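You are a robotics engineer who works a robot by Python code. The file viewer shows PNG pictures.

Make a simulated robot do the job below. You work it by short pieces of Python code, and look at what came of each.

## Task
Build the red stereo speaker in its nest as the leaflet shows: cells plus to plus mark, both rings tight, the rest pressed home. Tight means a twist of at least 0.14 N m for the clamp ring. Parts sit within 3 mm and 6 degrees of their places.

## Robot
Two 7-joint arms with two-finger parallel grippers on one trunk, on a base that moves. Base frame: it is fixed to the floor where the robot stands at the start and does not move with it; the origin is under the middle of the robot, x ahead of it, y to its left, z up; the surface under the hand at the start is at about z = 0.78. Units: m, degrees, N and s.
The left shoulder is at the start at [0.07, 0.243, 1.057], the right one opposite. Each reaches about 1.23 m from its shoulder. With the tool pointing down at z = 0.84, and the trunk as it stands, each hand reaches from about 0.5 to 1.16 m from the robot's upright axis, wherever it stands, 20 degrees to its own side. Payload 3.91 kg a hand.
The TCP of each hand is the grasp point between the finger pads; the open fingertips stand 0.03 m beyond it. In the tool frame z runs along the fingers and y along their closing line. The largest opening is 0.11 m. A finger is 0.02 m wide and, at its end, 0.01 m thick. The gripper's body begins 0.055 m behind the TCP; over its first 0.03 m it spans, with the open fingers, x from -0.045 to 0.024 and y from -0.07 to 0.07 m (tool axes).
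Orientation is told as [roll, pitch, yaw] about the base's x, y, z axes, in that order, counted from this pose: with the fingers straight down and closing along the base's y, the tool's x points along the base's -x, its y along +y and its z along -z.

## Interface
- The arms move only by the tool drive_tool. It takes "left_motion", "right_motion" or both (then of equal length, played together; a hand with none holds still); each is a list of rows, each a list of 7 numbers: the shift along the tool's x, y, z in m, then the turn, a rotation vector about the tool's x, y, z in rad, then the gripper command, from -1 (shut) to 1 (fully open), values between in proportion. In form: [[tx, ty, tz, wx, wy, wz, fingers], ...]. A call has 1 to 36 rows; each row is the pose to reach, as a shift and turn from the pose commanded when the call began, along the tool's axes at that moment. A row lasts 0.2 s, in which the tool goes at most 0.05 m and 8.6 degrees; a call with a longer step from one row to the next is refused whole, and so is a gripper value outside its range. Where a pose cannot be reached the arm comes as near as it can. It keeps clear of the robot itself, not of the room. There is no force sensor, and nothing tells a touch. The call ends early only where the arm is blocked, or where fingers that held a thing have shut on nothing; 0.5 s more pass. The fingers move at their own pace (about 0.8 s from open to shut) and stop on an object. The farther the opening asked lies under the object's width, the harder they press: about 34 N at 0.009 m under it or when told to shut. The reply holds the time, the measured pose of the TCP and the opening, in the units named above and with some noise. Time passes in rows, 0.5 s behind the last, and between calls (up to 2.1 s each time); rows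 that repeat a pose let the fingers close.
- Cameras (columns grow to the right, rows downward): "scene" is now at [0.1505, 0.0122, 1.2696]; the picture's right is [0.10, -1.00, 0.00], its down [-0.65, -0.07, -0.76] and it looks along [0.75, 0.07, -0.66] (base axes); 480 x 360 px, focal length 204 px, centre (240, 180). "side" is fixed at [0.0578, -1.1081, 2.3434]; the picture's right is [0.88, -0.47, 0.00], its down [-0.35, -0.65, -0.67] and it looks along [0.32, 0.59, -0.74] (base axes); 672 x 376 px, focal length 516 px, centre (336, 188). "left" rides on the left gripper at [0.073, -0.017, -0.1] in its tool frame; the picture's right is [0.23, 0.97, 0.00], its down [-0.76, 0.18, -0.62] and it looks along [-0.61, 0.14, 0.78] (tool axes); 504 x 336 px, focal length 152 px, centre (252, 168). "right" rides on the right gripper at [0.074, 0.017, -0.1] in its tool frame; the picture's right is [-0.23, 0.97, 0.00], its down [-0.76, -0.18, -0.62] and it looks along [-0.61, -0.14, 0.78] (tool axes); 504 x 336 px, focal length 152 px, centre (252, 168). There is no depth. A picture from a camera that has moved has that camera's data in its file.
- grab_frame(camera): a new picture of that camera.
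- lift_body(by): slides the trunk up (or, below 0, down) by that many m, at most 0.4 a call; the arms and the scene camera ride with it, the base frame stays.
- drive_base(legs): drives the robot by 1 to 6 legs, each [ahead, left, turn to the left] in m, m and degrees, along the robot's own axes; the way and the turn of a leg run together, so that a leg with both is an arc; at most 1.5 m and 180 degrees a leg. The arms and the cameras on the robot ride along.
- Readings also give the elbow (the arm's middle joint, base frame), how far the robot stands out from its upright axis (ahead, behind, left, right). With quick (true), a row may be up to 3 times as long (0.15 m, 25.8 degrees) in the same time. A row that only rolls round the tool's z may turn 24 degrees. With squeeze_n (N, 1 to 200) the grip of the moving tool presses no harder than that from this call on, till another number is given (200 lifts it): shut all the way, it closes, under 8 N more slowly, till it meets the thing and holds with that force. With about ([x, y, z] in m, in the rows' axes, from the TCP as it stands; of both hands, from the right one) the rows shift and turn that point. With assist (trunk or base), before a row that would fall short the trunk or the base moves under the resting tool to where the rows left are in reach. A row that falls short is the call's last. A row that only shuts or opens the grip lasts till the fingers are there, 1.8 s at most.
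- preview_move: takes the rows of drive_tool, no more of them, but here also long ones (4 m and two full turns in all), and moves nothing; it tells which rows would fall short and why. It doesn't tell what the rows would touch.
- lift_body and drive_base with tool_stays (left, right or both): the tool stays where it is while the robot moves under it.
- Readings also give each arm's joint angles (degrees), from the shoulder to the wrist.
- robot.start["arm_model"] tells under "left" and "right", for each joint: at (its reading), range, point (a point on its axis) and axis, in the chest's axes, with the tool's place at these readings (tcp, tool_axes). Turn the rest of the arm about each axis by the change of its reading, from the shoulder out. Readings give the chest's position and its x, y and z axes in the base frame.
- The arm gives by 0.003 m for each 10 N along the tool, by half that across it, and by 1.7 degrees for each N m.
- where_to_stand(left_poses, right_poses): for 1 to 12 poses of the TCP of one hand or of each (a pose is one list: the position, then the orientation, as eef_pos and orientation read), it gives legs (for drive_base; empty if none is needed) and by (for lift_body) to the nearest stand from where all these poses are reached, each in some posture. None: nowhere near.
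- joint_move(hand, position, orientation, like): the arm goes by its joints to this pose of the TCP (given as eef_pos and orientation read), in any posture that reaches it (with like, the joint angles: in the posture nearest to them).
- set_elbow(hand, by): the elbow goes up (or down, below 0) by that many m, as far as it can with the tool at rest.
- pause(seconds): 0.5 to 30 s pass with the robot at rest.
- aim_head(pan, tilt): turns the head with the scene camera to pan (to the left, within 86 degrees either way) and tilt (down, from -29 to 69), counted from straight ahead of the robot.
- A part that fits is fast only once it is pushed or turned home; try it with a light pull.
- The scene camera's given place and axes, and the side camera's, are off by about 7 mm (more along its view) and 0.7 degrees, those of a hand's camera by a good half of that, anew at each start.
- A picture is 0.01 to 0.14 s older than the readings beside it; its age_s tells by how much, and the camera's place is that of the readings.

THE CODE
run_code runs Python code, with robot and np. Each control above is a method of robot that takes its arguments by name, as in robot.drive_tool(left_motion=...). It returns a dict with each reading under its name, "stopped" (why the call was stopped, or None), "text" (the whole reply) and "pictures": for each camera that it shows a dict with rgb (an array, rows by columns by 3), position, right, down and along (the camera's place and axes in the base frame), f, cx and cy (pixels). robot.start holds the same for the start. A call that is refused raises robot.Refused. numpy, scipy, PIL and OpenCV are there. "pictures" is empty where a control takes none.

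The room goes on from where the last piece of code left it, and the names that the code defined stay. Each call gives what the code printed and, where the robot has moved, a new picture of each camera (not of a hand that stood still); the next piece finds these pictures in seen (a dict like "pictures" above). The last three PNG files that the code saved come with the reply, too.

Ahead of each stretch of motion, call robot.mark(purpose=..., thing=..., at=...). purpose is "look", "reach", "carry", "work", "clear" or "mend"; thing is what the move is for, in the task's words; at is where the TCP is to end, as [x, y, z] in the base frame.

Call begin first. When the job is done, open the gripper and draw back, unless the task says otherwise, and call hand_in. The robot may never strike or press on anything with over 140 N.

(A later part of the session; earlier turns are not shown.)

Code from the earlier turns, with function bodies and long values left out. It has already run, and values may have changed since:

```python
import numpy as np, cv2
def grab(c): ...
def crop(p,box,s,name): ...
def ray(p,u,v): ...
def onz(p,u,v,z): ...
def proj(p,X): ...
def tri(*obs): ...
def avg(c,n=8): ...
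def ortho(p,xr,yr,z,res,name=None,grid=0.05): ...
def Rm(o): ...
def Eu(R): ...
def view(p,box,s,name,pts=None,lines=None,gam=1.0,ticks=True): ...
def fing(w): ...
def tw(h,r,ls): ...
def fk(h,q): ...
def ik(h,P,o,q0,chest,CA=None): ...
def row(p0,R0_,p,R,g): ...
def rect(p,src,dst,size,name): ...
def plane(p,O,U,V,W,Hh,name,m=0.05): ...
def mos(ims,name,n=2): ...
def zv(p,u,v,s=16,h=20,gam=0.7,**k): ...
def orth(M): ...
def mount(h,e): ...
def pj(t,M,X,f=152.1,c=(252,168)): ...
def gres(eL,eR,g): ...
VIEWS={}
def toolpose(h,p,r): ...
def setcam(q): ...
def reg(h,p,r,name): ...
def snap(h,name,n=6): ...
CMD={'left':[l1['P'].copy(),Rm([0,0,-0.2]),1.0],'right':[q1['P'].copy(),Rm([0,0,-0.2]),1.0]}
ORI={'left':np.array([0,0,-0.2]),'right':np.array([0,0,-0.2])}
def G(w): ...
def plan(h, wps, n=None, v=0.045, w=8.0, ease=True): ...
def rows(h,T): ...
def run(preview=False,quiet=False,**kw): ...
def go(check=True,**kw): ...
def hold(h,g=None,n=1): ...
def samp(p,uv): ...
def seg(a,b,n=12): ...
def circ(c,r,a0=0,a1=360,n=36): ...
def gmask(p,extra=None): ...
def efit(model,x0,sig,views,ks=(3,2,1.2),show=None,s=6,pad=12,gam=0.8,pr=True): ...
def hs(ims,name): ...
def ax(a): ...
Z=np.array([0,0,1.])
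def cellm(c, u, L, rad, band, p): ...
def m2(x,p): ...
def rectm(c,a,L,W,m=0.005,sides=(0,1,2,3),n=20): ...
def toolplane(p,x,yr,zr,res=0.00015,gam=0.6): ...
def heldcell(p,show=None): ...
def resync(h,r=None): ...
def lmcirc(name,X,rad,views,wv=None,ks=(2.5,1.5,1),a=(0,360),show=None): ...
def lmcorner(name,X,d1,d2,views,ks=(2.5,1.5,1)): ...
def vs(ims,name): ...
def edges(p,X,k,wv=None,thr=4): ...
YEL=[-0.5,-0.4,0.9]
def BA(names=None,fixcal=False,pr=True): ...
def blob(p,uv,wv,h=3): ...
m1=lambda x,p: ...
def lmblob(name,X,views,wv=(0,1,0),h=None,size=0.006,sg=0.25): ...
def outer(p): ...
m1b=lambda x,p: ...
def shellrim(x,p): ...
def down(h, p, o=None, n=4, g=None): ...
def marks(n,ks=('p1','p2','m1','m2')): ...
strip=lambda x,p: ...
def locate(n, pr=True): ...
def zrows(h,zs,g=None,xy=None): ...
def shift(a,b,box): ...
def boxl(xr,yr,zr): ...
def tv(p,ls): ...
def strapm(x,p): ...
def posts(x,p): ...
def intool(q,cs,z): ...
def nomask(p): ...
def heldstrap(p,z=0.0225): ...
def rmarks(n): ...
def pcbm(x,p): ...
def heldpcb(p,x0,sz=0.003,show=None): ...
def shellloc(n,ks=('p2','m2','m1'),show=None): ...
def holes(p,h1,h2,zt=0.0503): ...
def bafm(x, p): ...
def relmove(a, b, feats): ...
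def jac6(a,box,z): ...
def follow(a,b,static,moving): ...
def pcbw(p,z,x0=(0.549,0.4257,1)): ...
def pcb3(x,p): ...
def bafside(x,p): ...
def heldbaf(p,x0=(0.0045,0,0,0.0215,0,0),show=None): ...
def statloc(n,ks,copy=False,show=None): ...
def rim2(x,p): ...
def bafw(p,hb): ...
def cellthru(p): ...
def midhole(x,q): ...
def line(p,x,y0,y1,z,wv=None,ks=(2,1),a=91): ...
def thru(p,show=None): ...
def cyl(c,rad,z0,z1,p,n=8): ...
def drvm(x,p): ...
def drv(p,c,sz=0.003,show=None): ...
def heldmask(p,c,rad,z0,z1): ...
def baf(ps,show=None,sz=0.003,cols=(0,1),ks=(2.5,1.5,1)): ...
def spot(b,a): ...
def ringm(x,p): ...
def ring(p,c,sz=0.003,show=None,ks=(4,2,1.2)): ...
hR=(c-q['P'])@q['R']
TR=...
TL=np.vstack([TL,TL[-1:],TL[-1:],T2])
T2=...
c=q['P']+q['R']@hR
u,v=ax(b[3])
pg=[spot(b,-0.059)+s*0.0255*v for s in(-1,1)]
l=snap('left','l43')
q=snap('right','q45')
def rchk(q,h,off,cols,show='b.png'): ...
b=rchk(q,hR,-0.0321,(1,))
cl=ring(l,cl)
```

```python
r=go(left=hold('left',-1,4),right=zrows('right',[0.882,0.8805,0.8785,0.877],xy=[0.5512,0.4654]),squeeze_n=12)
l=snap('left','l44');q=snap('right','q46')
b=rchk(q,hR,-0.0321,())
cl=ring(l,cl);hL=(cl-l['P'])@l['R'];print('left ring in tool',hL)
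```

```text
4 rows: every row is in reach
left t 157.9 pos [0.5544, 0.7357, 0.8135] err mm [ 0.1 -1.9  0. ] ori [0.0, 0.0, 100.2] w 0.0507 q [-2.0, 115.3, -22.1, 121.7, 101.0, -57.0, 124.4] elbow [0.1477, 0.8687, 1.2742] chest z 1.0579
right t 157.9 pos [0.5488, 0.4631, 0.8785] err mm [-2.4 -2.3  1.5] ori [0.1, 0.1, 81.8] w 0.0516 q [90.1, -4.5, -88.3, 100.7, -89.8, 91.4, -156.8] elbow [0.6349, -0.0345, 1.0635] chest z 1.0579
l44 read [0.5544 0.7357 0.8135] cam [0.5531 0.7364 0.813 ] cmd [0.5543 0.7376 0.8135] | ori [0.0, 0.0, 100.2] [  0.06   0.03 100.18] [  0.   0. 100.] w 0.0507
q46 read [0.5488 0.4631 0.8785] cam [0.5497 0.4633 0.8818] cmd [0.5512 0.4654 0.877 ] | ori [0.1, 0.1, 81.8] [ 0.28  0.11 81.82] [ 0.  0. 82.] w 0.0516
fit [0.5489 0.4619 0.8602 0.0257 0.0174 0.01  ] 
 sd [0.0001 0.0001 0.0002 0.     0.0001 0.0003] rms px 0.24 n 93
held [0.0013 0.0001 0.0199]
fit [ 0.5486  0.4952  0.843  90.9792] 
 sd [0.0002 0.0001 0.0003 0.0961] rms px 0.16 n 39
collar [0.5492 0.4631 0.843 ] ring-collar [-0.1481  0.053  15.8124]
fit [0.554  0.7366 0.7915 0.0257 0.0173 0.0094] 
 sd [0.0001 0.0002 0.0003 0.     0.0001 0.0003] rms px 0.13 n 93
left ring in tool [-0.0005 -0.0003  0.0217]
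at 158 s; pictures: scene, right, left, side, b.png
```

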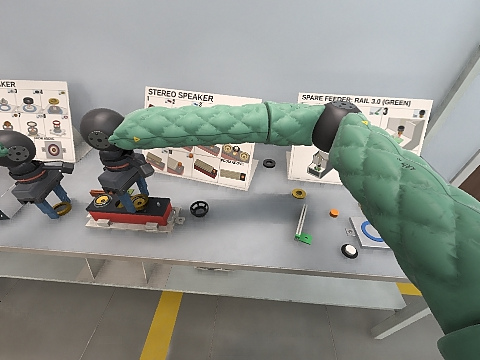

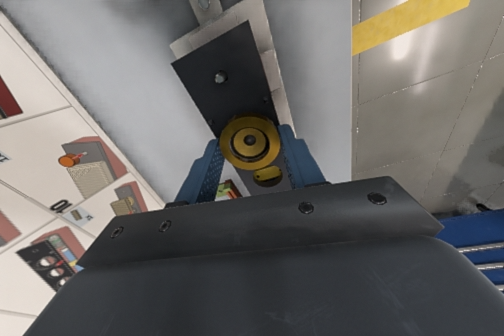

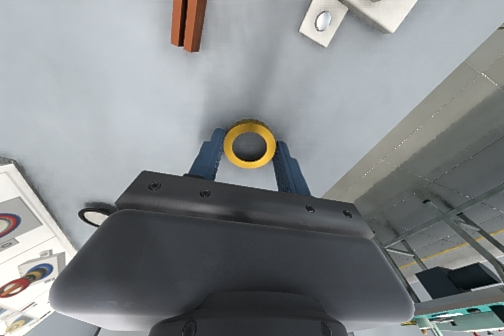

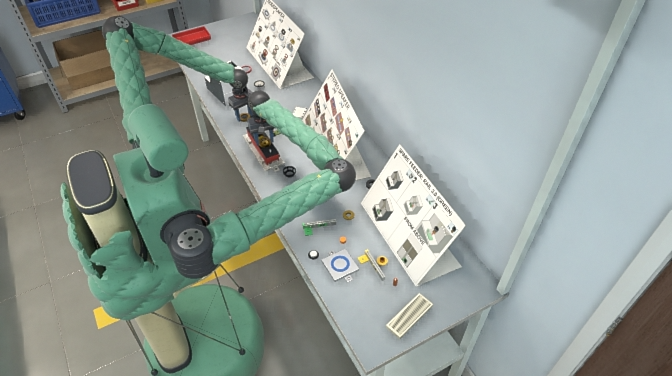

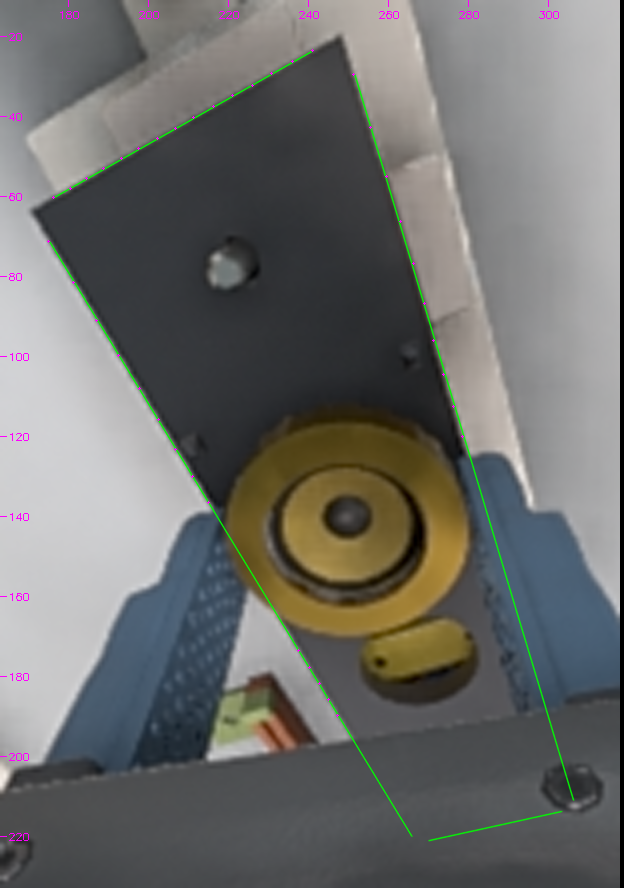

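```python
def turn(h,dy,dz=0,rate=18,g=None):
    n=max(3,int(np.ceil(abs(dy)/rate+1)));k=np.ones(n);k[0]=k[-1]=0.5;s=np.cumsum(k)/k.sum()
    T=hold(h,g,n);T[:,5]+=dy*s;T[:,2]+=dz*s;return T
robot.mark(purpose='work',thing='clamp ring',at=[0.549,0.463,0.878])
T=turn('right',-162,-0.001)
print(np.round(rows('right',T),3))
r=go(right=T)
q=snap('right','q47')
b=rchk(q,hR,-0.0321,(1,))
```

```text
[[ 0.     0.     0.     0.     0.     0.157 -1.   ]
 [ 0.     0.     0.     0.     0.     0.471 -1.   ]
 [ 0.     0.     0.     0.     0.     0.785 -1.   ]
 [ 0.     0.     0.     0.     0.     1.1   -1.   ]
 [ 0.     0.     0.     0.     0.     1.414 -1.   ]
 [ 0.     0.     0.001  0.     0.     1.728 -1.   ]
 [ 0.     0.     0.001  0.     0.     2.042 -1.   ]
 [ 0.     0.     0.001  0.     0.     2.356 -1.   ]
 [ 0.     0.     0.001  0.     0.     2.67  -1.   ]
 [ 0.     0.     0.001  0.     0.     2.827 -1.   ]]
10 rows: every row is in reach
right t 160.4 pos [0.5495, 0.4626, 0.8772] err mm [-1.7 -2.8  1.2] ori [-0.3, -0.5, -79.9] w 0.0509 q [90.9, -4.5, -89.1, 100.6, -89.3, 90.8, 4.8] elbow [0.6354, -0.0366, 1.067] chest z 1.0576
q47 read [0.5495 0.4626 0.8772] cam [0.5497 0.463  0.878 ] cmd [0.5512 0.4654 0.876 ] | ori [-0.3, -0.5, -79.9] [ -0.09  -0.31 -79.79] [  0.   0. -80.] w 0.0509
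fit [0.5494 0.4654 0.8591 0.0257 0.0174 0.0092] 
 sd [0.0001 0.0001 0.0002 0.     0.0001 0.0003] rms px 0.26 n 95
held [0.0028 0.0004 0.0185]
fit [ 0.5486  0.4962  0.8419 91.056 ] 
 sd [0.0001 0.0001 0.0002 0.0697] rms px 0.22 n 40
collar [0.5492 0.4641 0.8419] ring-collar [ 0.4904 -1.3871 14.2977]
at 160 s; pictures: scene, right, side, b.png
```

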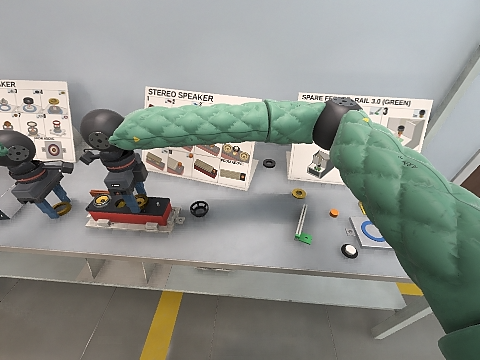

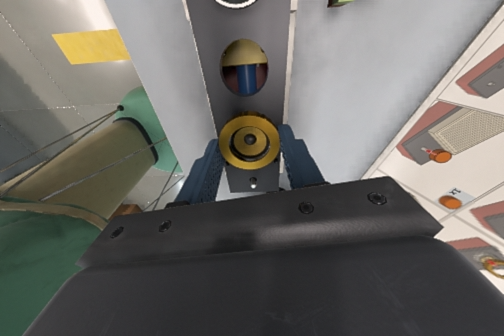

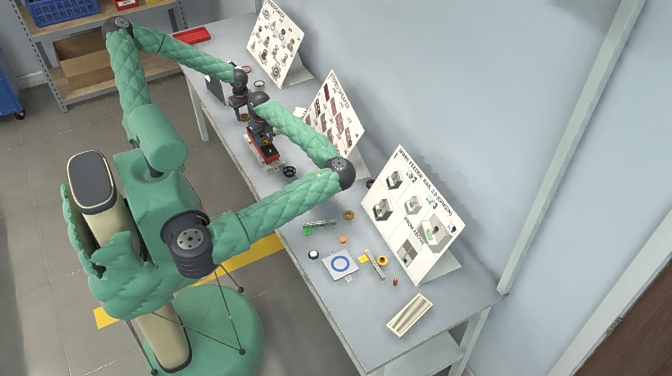

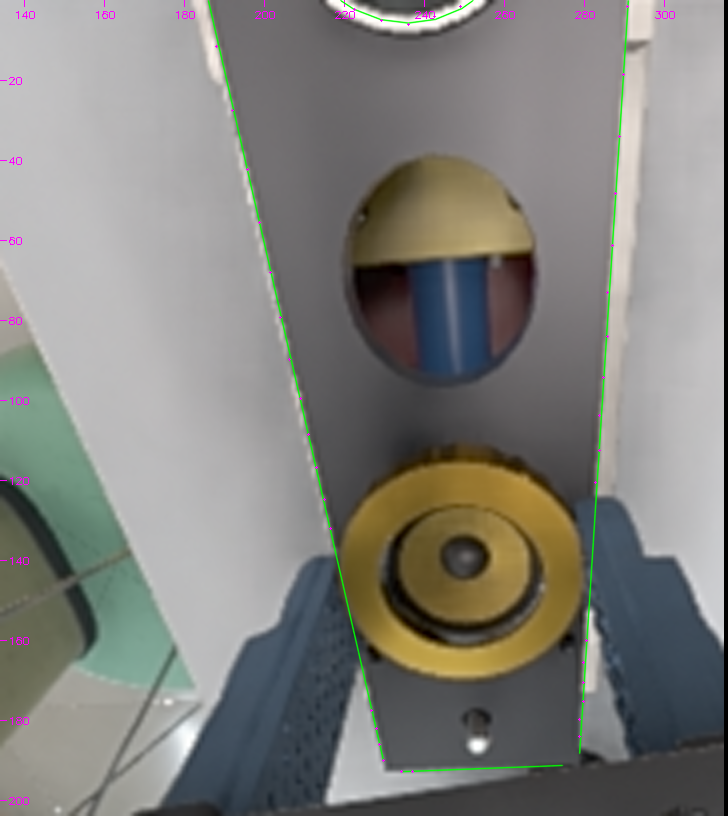

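```python
hs([view(VIEWS[n],(210,100,290,180),6,None,gam=0.6) for n in('q43','q46','q47')],'a.png')
def ring2(p,c,show=None,ks=(2,1.2),free=False):
    def m(x,p):
        c=x[:3];_,a=cyl(c,x[3],0,1,p)
        return [(circ(c,x[3],a+100,a+260),YEL),(circ(c,x[4],0,360,60),-np.array([.5,.5,0])),(circ(c,x[3],a-60,a+60,24),[.5,.5,0])]
    return efit(m,np.r_[c,0.0257,0.0173],[.01,.01,.003,.00002,.0001],[p],ks=ks,show=show)[:3]
print(YEL)
S=avg('scene',12);view(S,(95,175,165,225),14,'b.png',gam=0.7)
c=ring(q,q['P']+q['R']@hR,ks=(2,1.2),show='c.png')
```

```text
[-0.5, -0.4, 0.9]
fit [0.5497 0.4627 0.8562 0.0257 0.0174 0.01  ] 
 sd [0.01   0.01   0.003  0.     0.0001 0.0005] rms px nan n 0
at 160 s; pictures: a.png, b.png, c.png
```

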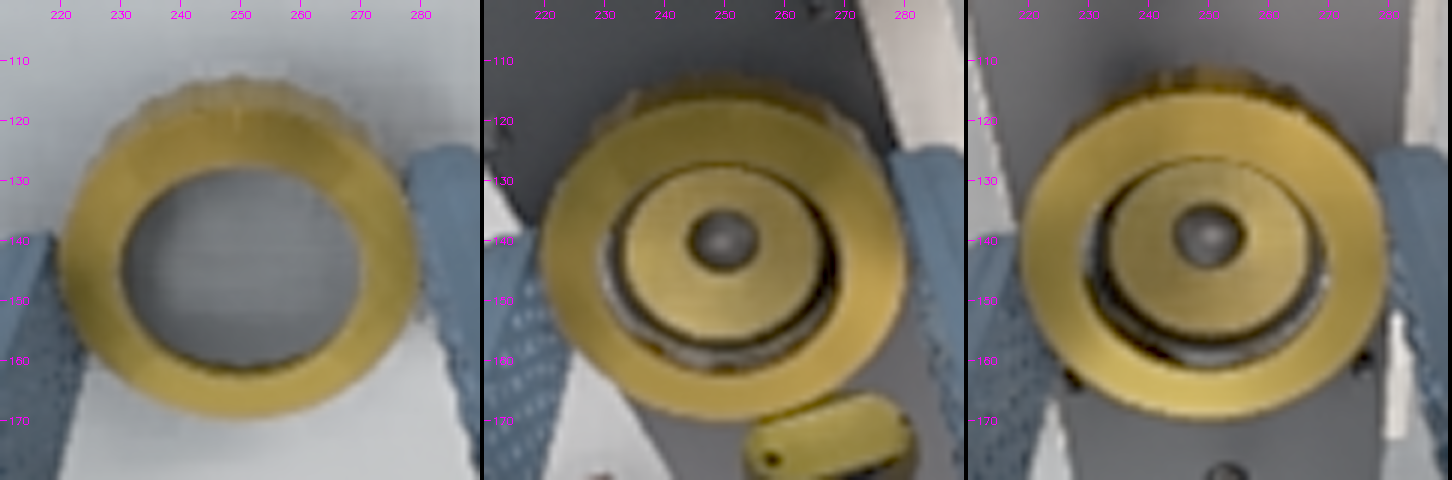

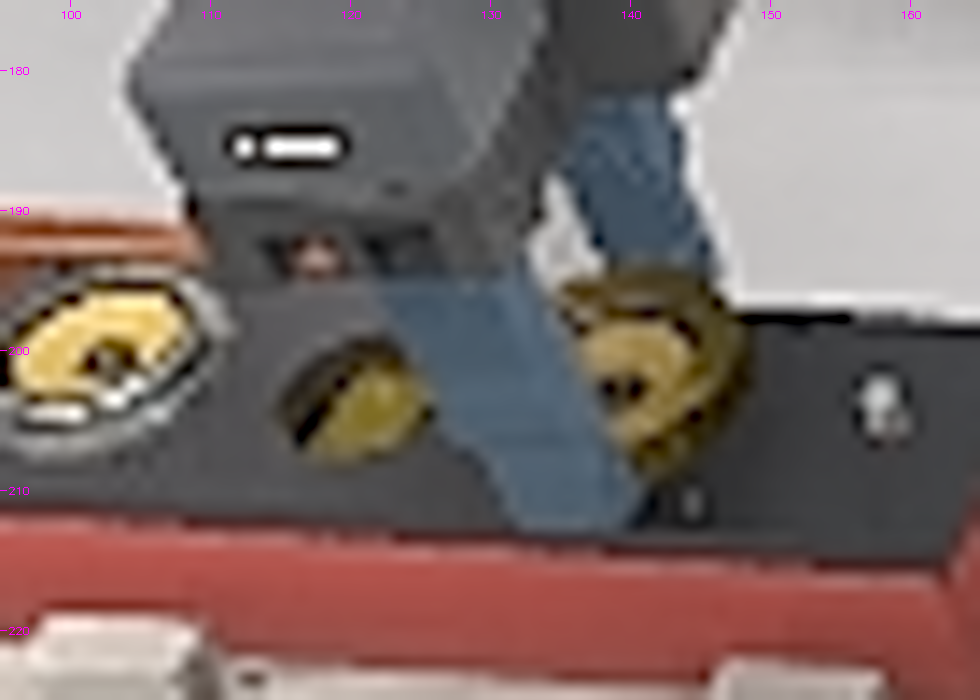

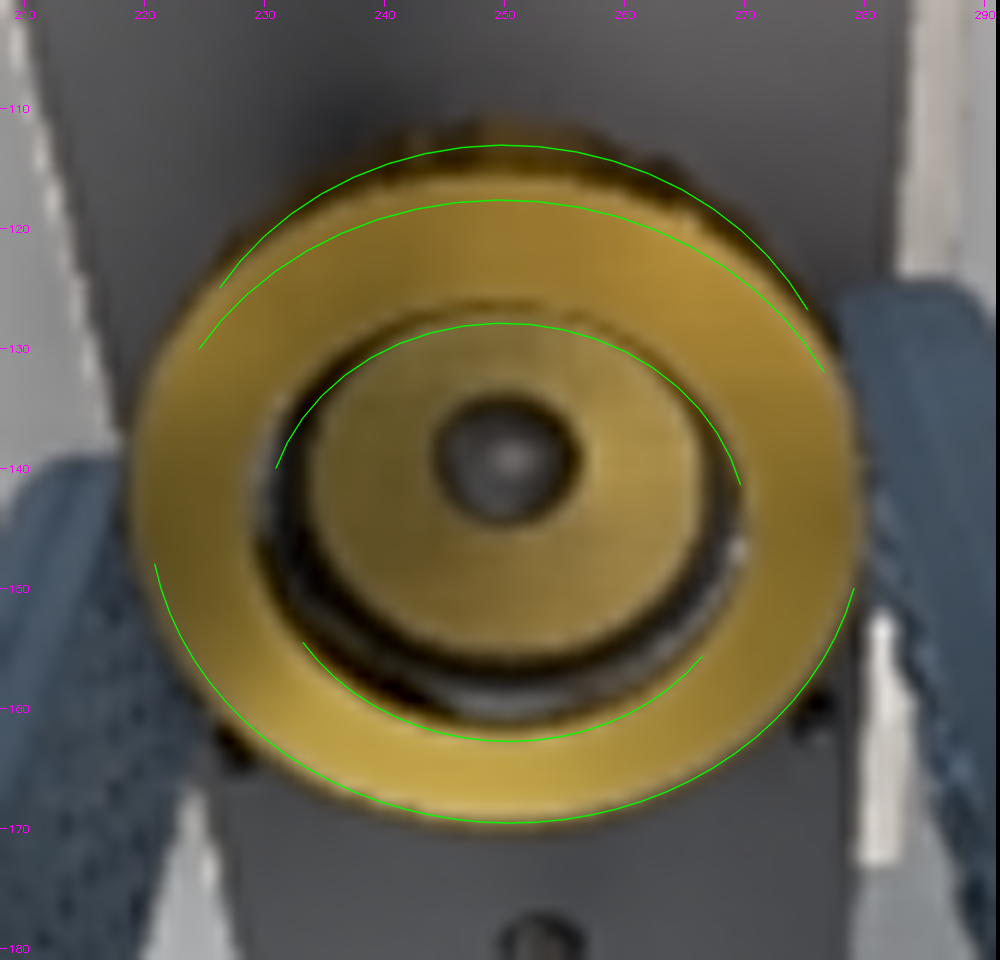

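```python
def ringdrv(p,c,show=None):
    p['mask']=gmask(p)
    def m1(x,p):
        c=x[:3];_,a=cyl(c,x[3],0,1,p)
        return [(circ(c,x[3],a+105,a+255),[-.5,-.5,0]),(circ(c,x[3],a-55,a+55,24),[-.5,-.5,0]),(circ(c,x[4],a+70,a+290,40),[.5,.5,0])]
    x=efit(m1,np.r_[c,0.026,0.0176],[.01,.01,.003,.00002,.0003],[p],ks=(3,2,1.2),pr=False)
    def m2(y,p):
        _,a=cyl(y[:3],0.015,0,1,p)
        return [(circ(y[:3],0.0152,a+55,a+305,50),[-.5,-.5,0])]
    y=efit(m2,x[:3]-[0,0,.005],[.01,.01,.003],[p],ks=(2,1.5,1),pr=False,show=show)
    cap=efit(lambda y,p:[(circ(y[:3],y[3],0,360,30),[.5,.5,-.5])],np.r_[x[:3]-[0,0,.01],0.006],[.0001,.0001,.005,.001],[p],ks=(2,1.5,1),pr=False)
    y2=efit(lambda y,p:[(circ(y[:3],y[3],cyl(y[:3],0.015,0,1,p)[1]+55,cyl(y[:3],0.015,0,1,p)[1]+305,50),[-.5,-.5,0])],np.r_[x[:3]-[0,0,.005],0.0152],[.0001,.0001,.005,.001],[p],ks=(2,1.5,1),pr=False)
    print('ring',np.round(x,4),'in tool',np.round((x[:3]-p['P'])@p['R']*1000,1),'cone-ring tool',np.round((y-x[:3])@p['R']*1000,1),'coax cone',np.round((y2[:3]-x[:3])@p['R']*1000,1),np.round(y2[3],4),'cap',np.round((cap[:3]-x[:3])@p['R']*1000,1))
    return x[:3]
for n in('q46','q47'):
    p=VIEWS[n];ringdrv(p,p['P']+p['R']@[0.001,0,0.02],show=n+'.png')
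```

```text
ring [0.5491 0.4625 0.8594 0.026  0.0173] in tool [ 0.6 -0.  20.7] cone-ring tool [-3.6 -1.2 12.9] coax cone [ 0.  -0.1  6.2] 0.0144 cap [-0.  -0.1 11.2]
ring [0.5494 0.4647 0.8581 0.026  0.0173] in tool [ 2.1  0.2 19.5] cone-ring tool [-3.4 -0.5 12.8] coax cone [-0.   0.3  6.4] 0.0144 cap [ 0.   0.2 11.2]
at 160 s; pictures: q46.png, q47.png
```

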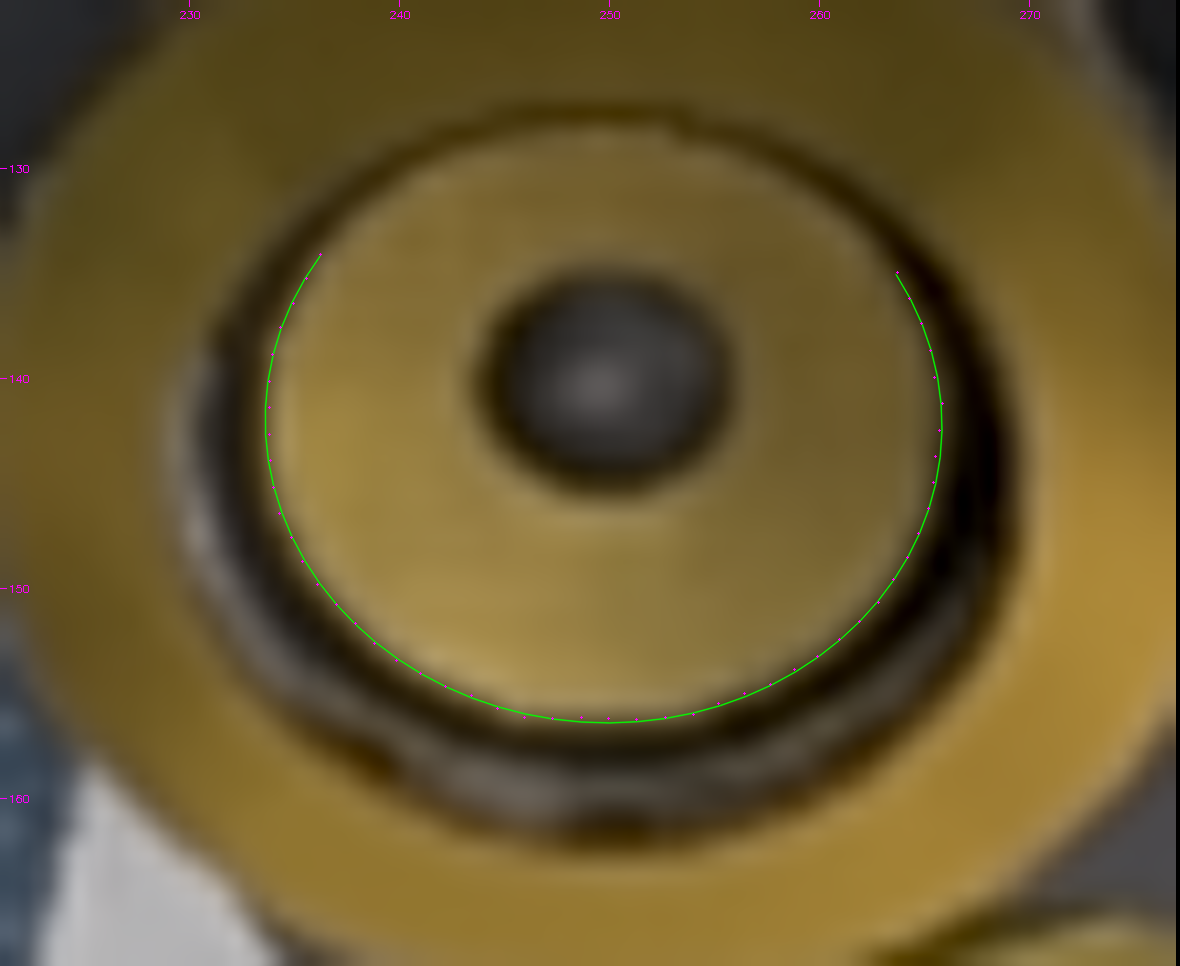

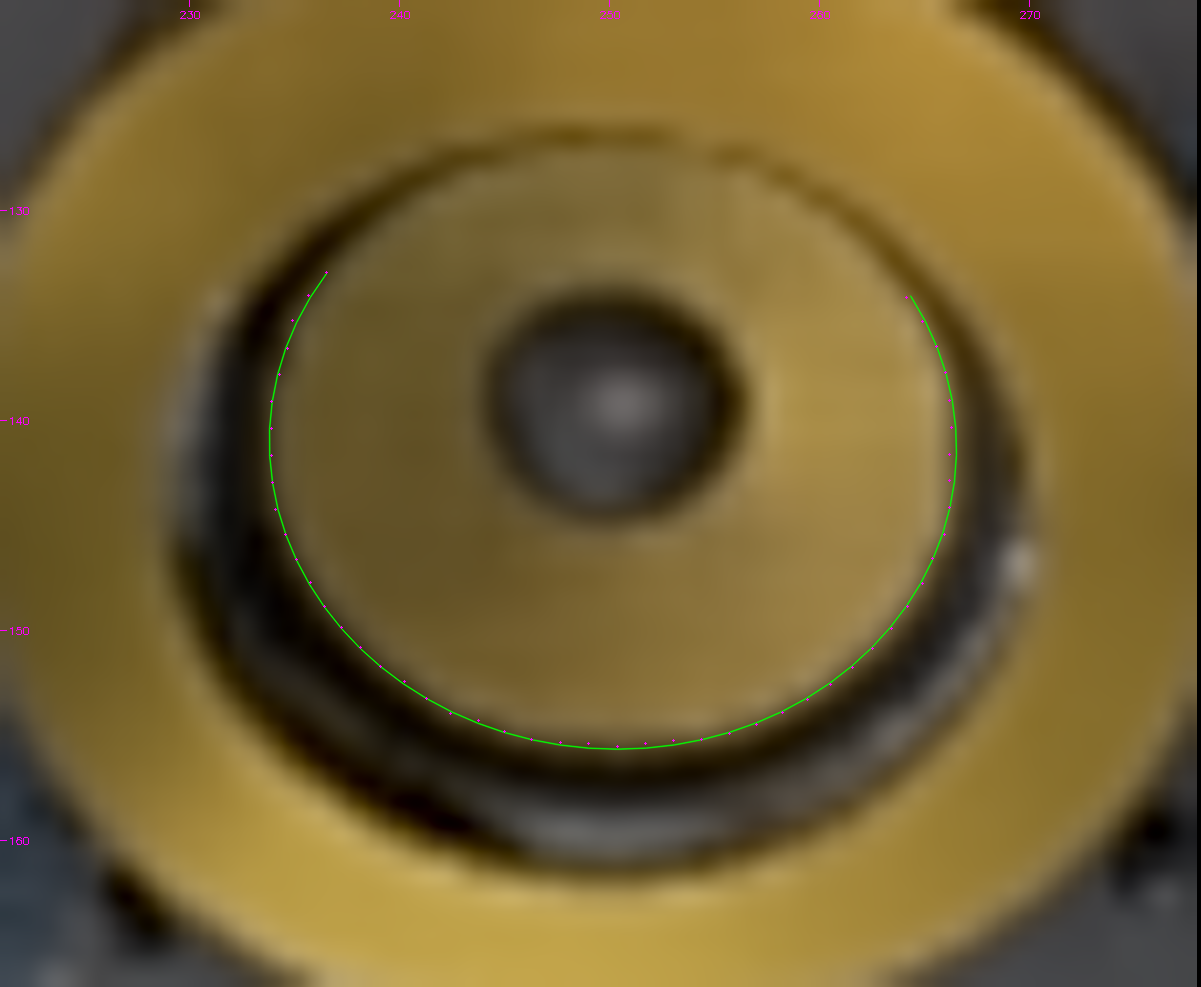

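```python
robot.mark(purpose='work',thing='clamp ring',at=[0.549,0.464,0.881])
T=np.vstack([hold('right',G(0.057),1),zrows('right',[0.879,0.881],g=G(0.057),xy=[0.5510,0.4666])])
r=go(right=T)
q=snap('right','q48');c=ringdrv(q,q['P']+q['R']@[0.001,0,0.023])
heldmask(q,(c-q['P'])@q['R'],0.0265,0.022,0.035);b=baf([q],show='b.png',cols=(1,));print('ring-collar',(c-spot(b,-0.0321))*1000,'tcp-collar',(q['P']-spot(b,-0.0321))*1000)
hs([view(VIEWS[n],(210,100,290,180),8,None,gam=0.6) for n in('q47','q48')],'a.png')
```

```text
3 rows: every row is in reach
right t 162.1 pos [0.5493, 0.4656, 0.8804] err mm [-1.7 -1.  -0.6] ori [-0.2, 0.1, -79.9] w 0.0569 q [91.0, -4.6, -88.7, 100.6, -89.1, 90.7, 4.8] elbow [0.6371, -0.0341, 1.068] chest z 1.0583
q48 read [0.5493 0.4656 0.8804] cam [0.5489 0.4641 0.8814] cmd [0.551  0.4666 0.881 ] | ori [-0.2, 0.1, -79.9] [ -0.22   0.15 -79.85] [  0.   0. -80.] w 0.0569
ring [0.5486 0.4646 0.8579 0.026  0.0173] in tool [-0.2 -0.4 23. ] cone-ring tool [-3.8 -0.4 13.2] coax cone [-0.1  0.4  6.5] 0.0144 cap [-0.1  0.3 11.4]
fit [ 0.5479  0.4959  0.8414 91.0349] 
 sd [0.0001 0.0001 0.0002 0.0633] rms px 0.20 n 47
ring-collar [ 0.1553  0.7797 16.528 ] tcp-collar [ 0.646   1.0041 39.5052]
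at 162 s; pictures: scene, right, side, b.png, a.png
```

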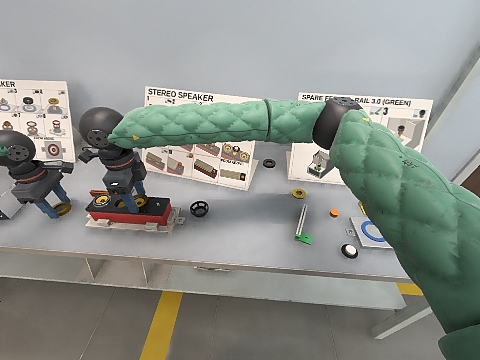

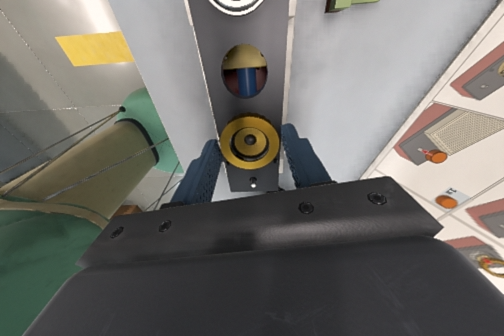

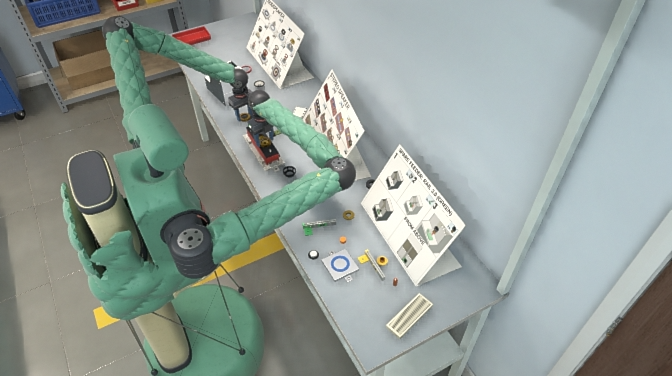

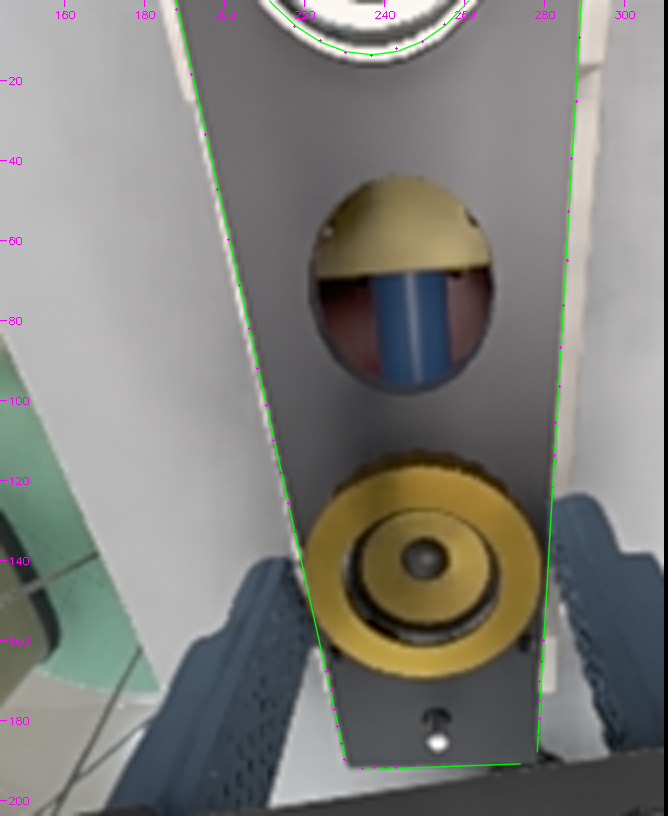

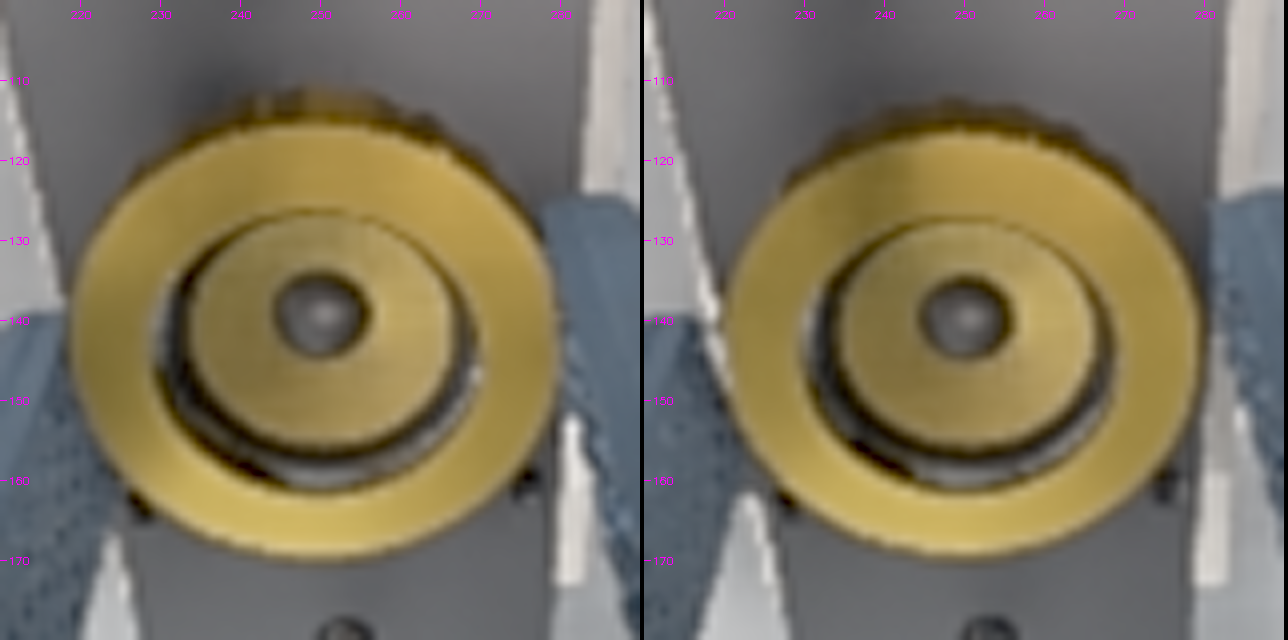

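```python
def chain(h,*fs):
    sv=([CMD[h][0].copy(),CMD[h][1].copy(),CMD[h][2]],ORI[h].copy());out=[]
    for f in fs:
        T=f();out.append(T);CMD[h]=[T[-1,:3].copy(),Rm(T[-1,3:6]),T[-1,6]];ORI[h]=T[-1,3:6].copy()
    CMD[h],ORI[h]=sv;return np.vstack(out)
T=chain('right',lambda:hold('right',-1,1),lambda:zrows('right',[0.8785],xy=[0.5508,0.4662]),lambda:turn('right',-160,-0.0015))
r=go(right=T,squeeze_n=15)
def rlook(n,off=-0.0321,cols=(1,),h='right',prev=None):
    q=snap(h,n);c=ringdrv(q,q['P']+q['R']@[0.000,0,0.022])
    heldmask(q,(c-q['P'])@q['R'],0.0265,0.021,0.035);b=baf([q],show='b.png',cols=cols);print('ring-collar',(c-spot(b,off))*1000,'tcp-collar',(q['P']-spot(b,off))*1000)
    hs([view(VIEWS[k],(210,100,290,180),8,None,gam=0.6) for k in(prev,n) if k],'a.png');return q
q=rlook('q49',cols=(),prev='q48')
```

```text
12 rows: every row is in reach
right t 165.6 pos [0.5499, 0.4628, 0.8803] err mm [-0.9 -3.4  3.3] ori [0.1, 0.0, 120.3] w 0.0507 q [91.8, -4.6, -89.6, 100.5, -88.4, 89.8, 164.6] elbow [0.634, -0.0353, 1.0756] chest z 1.0582
q49 read [0.5499 0.4628 0.8803] cam [0.5503 0.4643 0.8809] cmd [0.5508 0.4662 0.877 ] | ori [0.1, 0.0, 120.3] [  0.33  -0.02 120.26] [  0.   0. 120.] w 0.0507
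ring [0.5501 0.4634 0.8579 0.026  0.0172] in tool [ 0.1 -0.  22.8] cone-ring tool [-3.7 -1.6 12.5] coax cone [ 0.1 -0.4  5.5] 0.0144 cap [ 0.1 -0.3 10.7]
fit [ 0.5493  0.4963  0.842  90.9326] 
 sd [0.0001 0.0001 0.0003 0.0931] rms px 0.13 n 38
ring-collar [ 0.2719 -0.8243 15.8043] tcp-collar [ 0.3012 -0.7046 38.5735]
at 166 s; pictures: scene, right, side, b.png, a.png
```

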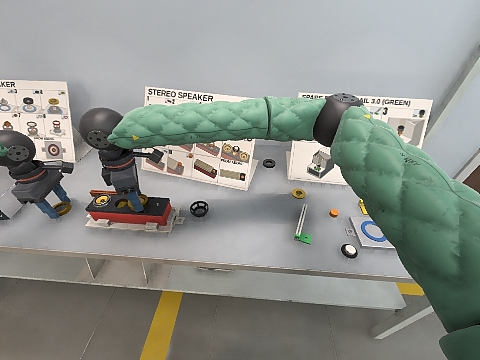

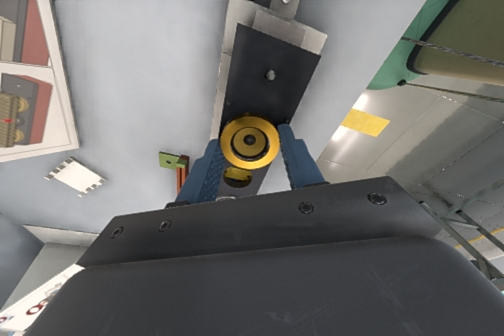

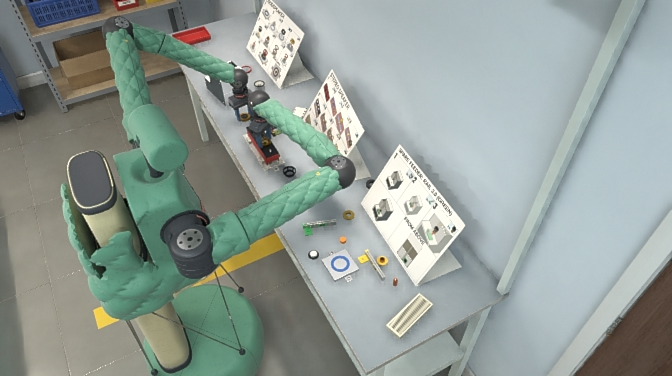

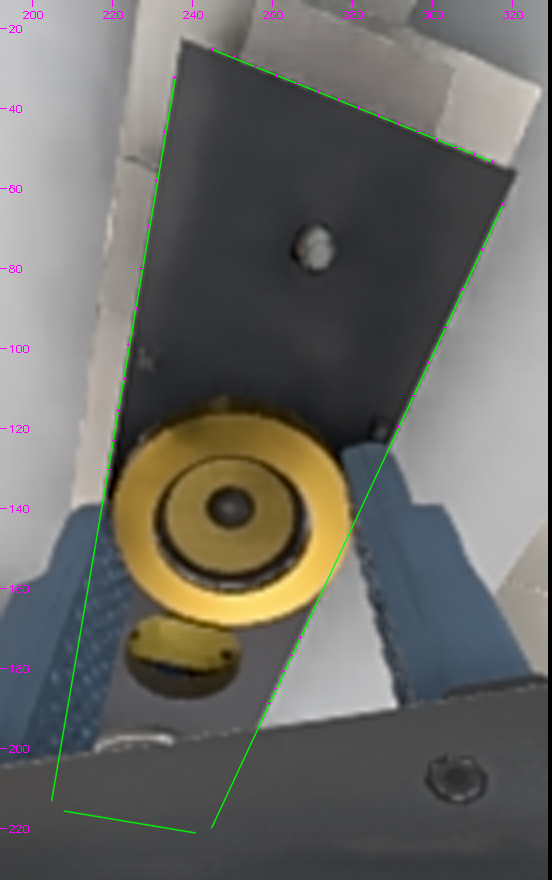

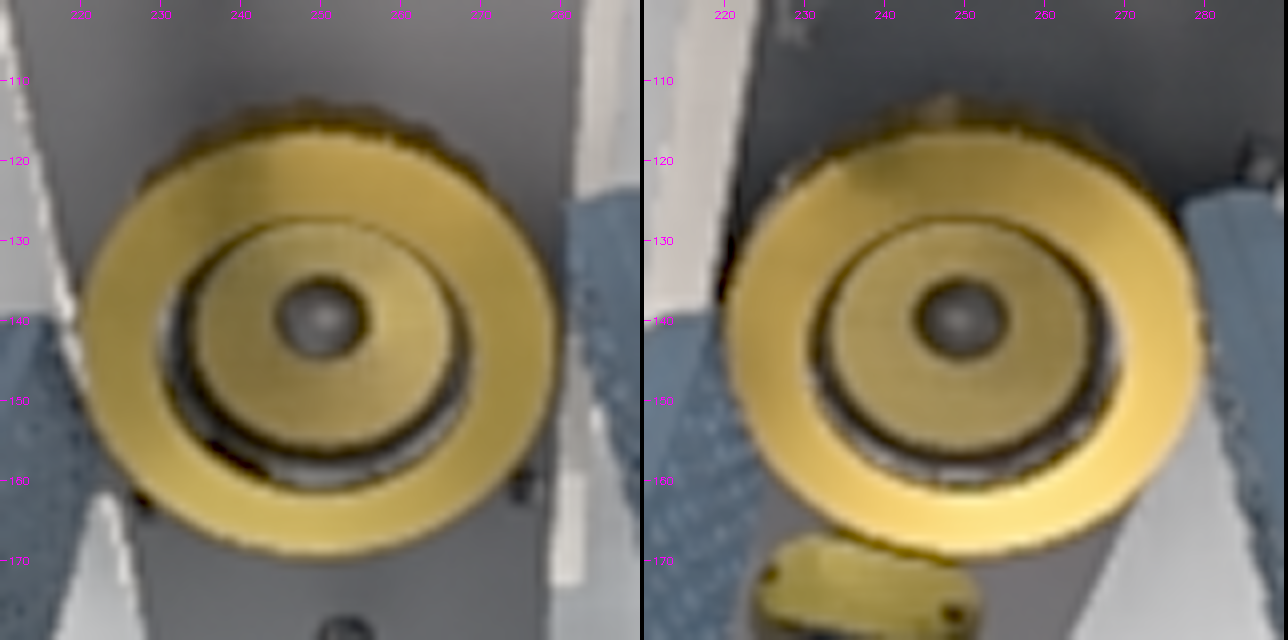

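```python
def rows(h,T):
    out=[]
    for t in T:
        a=row(CMD[h][0],CMD[h][1],t[:3],Rm(t[3:6]),np.clip(t[6],-1,1))
        if np.allclose(t[3:5],0) and np.allclose(ORI[h][:2],0): a[3:6]=[0.,0.,float(-np.radians(t[5]-ORI[h][2]))]
        out.append(a)
    return out
T=chain('right',lambda:zrows('right',[0.880]),lambda:hold('right',G(0.058),1),lambda:turn('right',322,0.0005,rate=23))
r=go(right=T)
q=rlook('q50',cols=(),prev='q49')
```

```text
17 rows: every row is in reach
right t 169.6 pos [0.549, 0.4646, 0.8811] err mm [-1.8 -1.6  0.6] ori [0.2, 0.2, 82.2] w 0.0577 q [90.7, -4.6, -88.5, 100.6, -89.2, 91.2, -157.0] elbow [0.6363, -0.032, 1.0678] chest z 1.0577
q50 read [0.549  0.4646 0.8811] cam [0.5482 0.4643 0.8828] cmd [0.5508 0.4662 0.8805] | ori [0.2, 0.2, 82.2] [ 0.2   0.35 82.24] [ 0.  0. 82.] w 0.0577
ring [0.5488 0.4644 0.8577 0.026  0.0174] in tool [-0.1 -0.3 24.2] cone-ring tool [-3.5 -1.6 11.8] coax cone [ 0.1 -0.4  4.9] 0.0144 cap [ 0.  -0.3 10. ]
fit [ 0.5483  0.4971  0.8423 91.3249] 
 sd [0.0002 0.0001 0.0003 0.0963] rms px 0.17 n 37
ring-collar [-0.2683 -0.6241 15.4577] tcp-collar [-0.4914 -0.5815 39.678 ]
at 170 s; pictures: scene, right, side, b.png, a.png
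```

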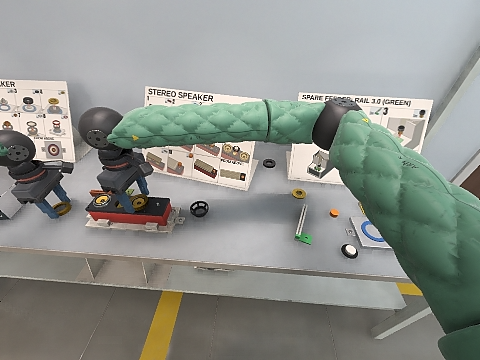

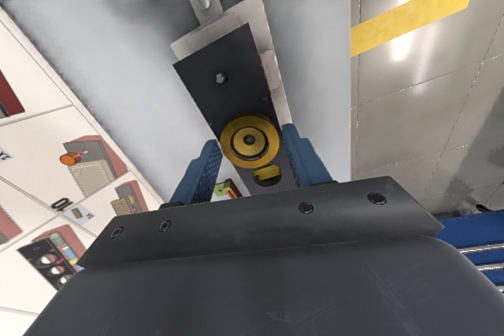

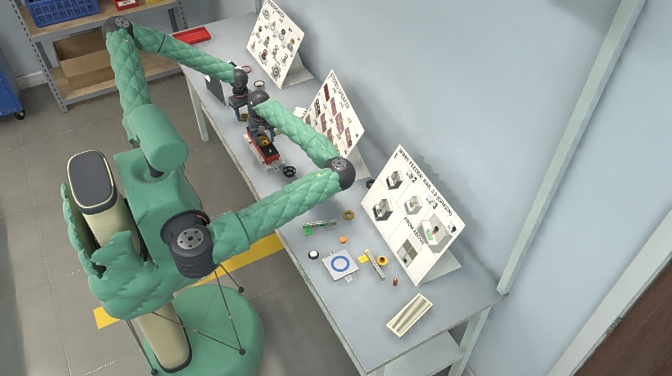

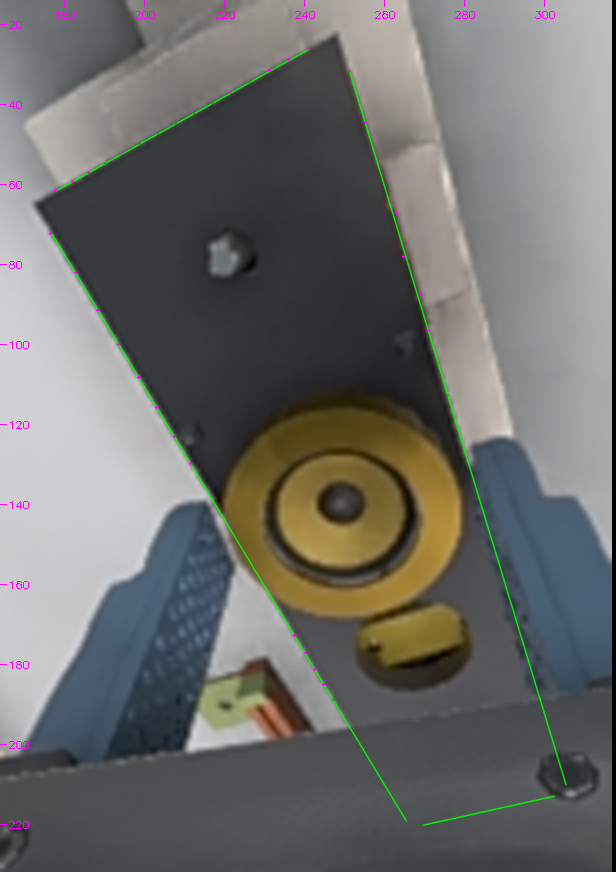

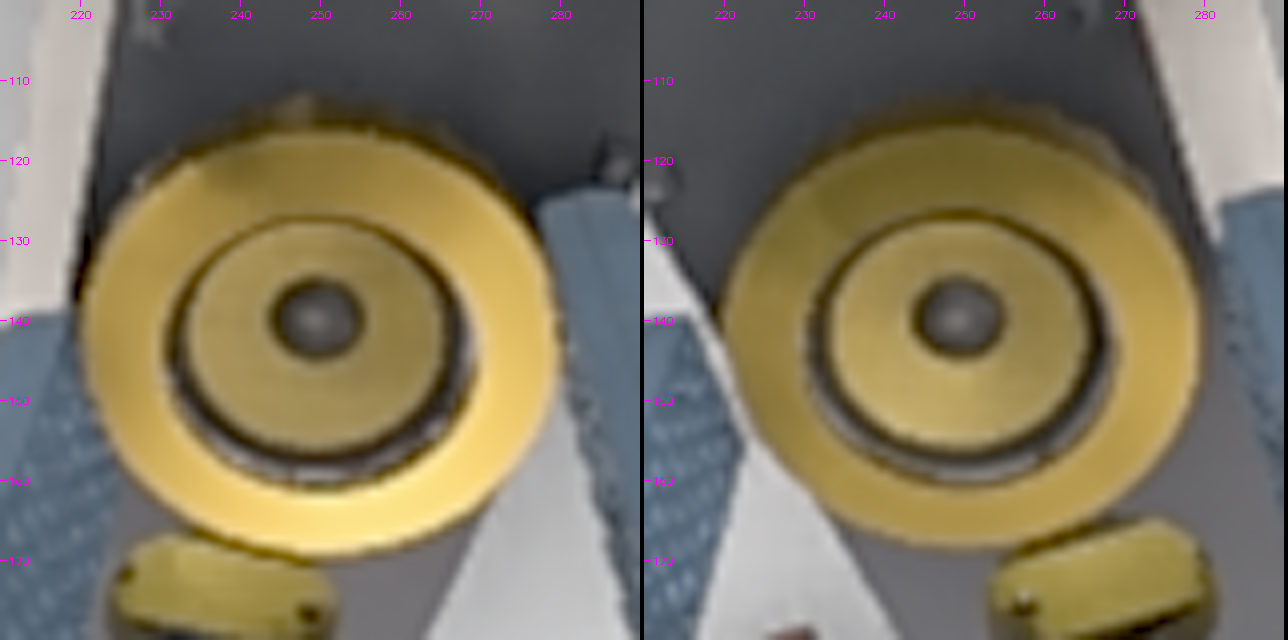

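```python
T=chain('right',lambda:zrows('right',[0.8795]),lambda:hold('right',-1,1),lambda:turn('right',-162,-0.0015,rate=20))
r=go(right=T,squeeze_n=15)
q=rlook('q51',cols=(1,),prev='q48')
```

```text
12 rows: every row is in reach
right t 172.9 pos [0.5485, 0.4644, 0.8799] err mm [-2.3 -1.8  1.9] ori [-0.3, -0.4, -79.9] w 0.0511 q [90.6, -4.7, -88.6, 100.4, -89.4, 91.4, 4.9] elbow [0.6336, -0.0311, 1.065] chest z 1.0578
q51 read [0.5485 0.4644 0.8799] cam [0.55   0.4634 0.8797] cmd [0.5508 0.4662 0.878 ] | ori [-0.3, -0.4, -79.9] [ -0.23  -0.43 -79.91] [  0.   0. -80.] w 0.0511
ring [0.5492 0.4643 0.8572 0.026  0.0173] in tool [ 0.5  0.1 22.6] cone-ring tool [-3.7 -1.  11.8] coax cone [0.  0.  4.8] 0.0144 cap [ 0.1 -0.   9.8]
fit [ 0.5485  0.4953  0.8421 90.9261] 
 sd [0.0001 0.0001 0.0002 0.0657] rms px 0.19 n 44
ring-collar [ 0.1883  1.0458 15.0968] tcp-collar [ 0.2118  0.6792 37.7287]
at 173 s; pictures: scene, right, side, b.png, a.png
```

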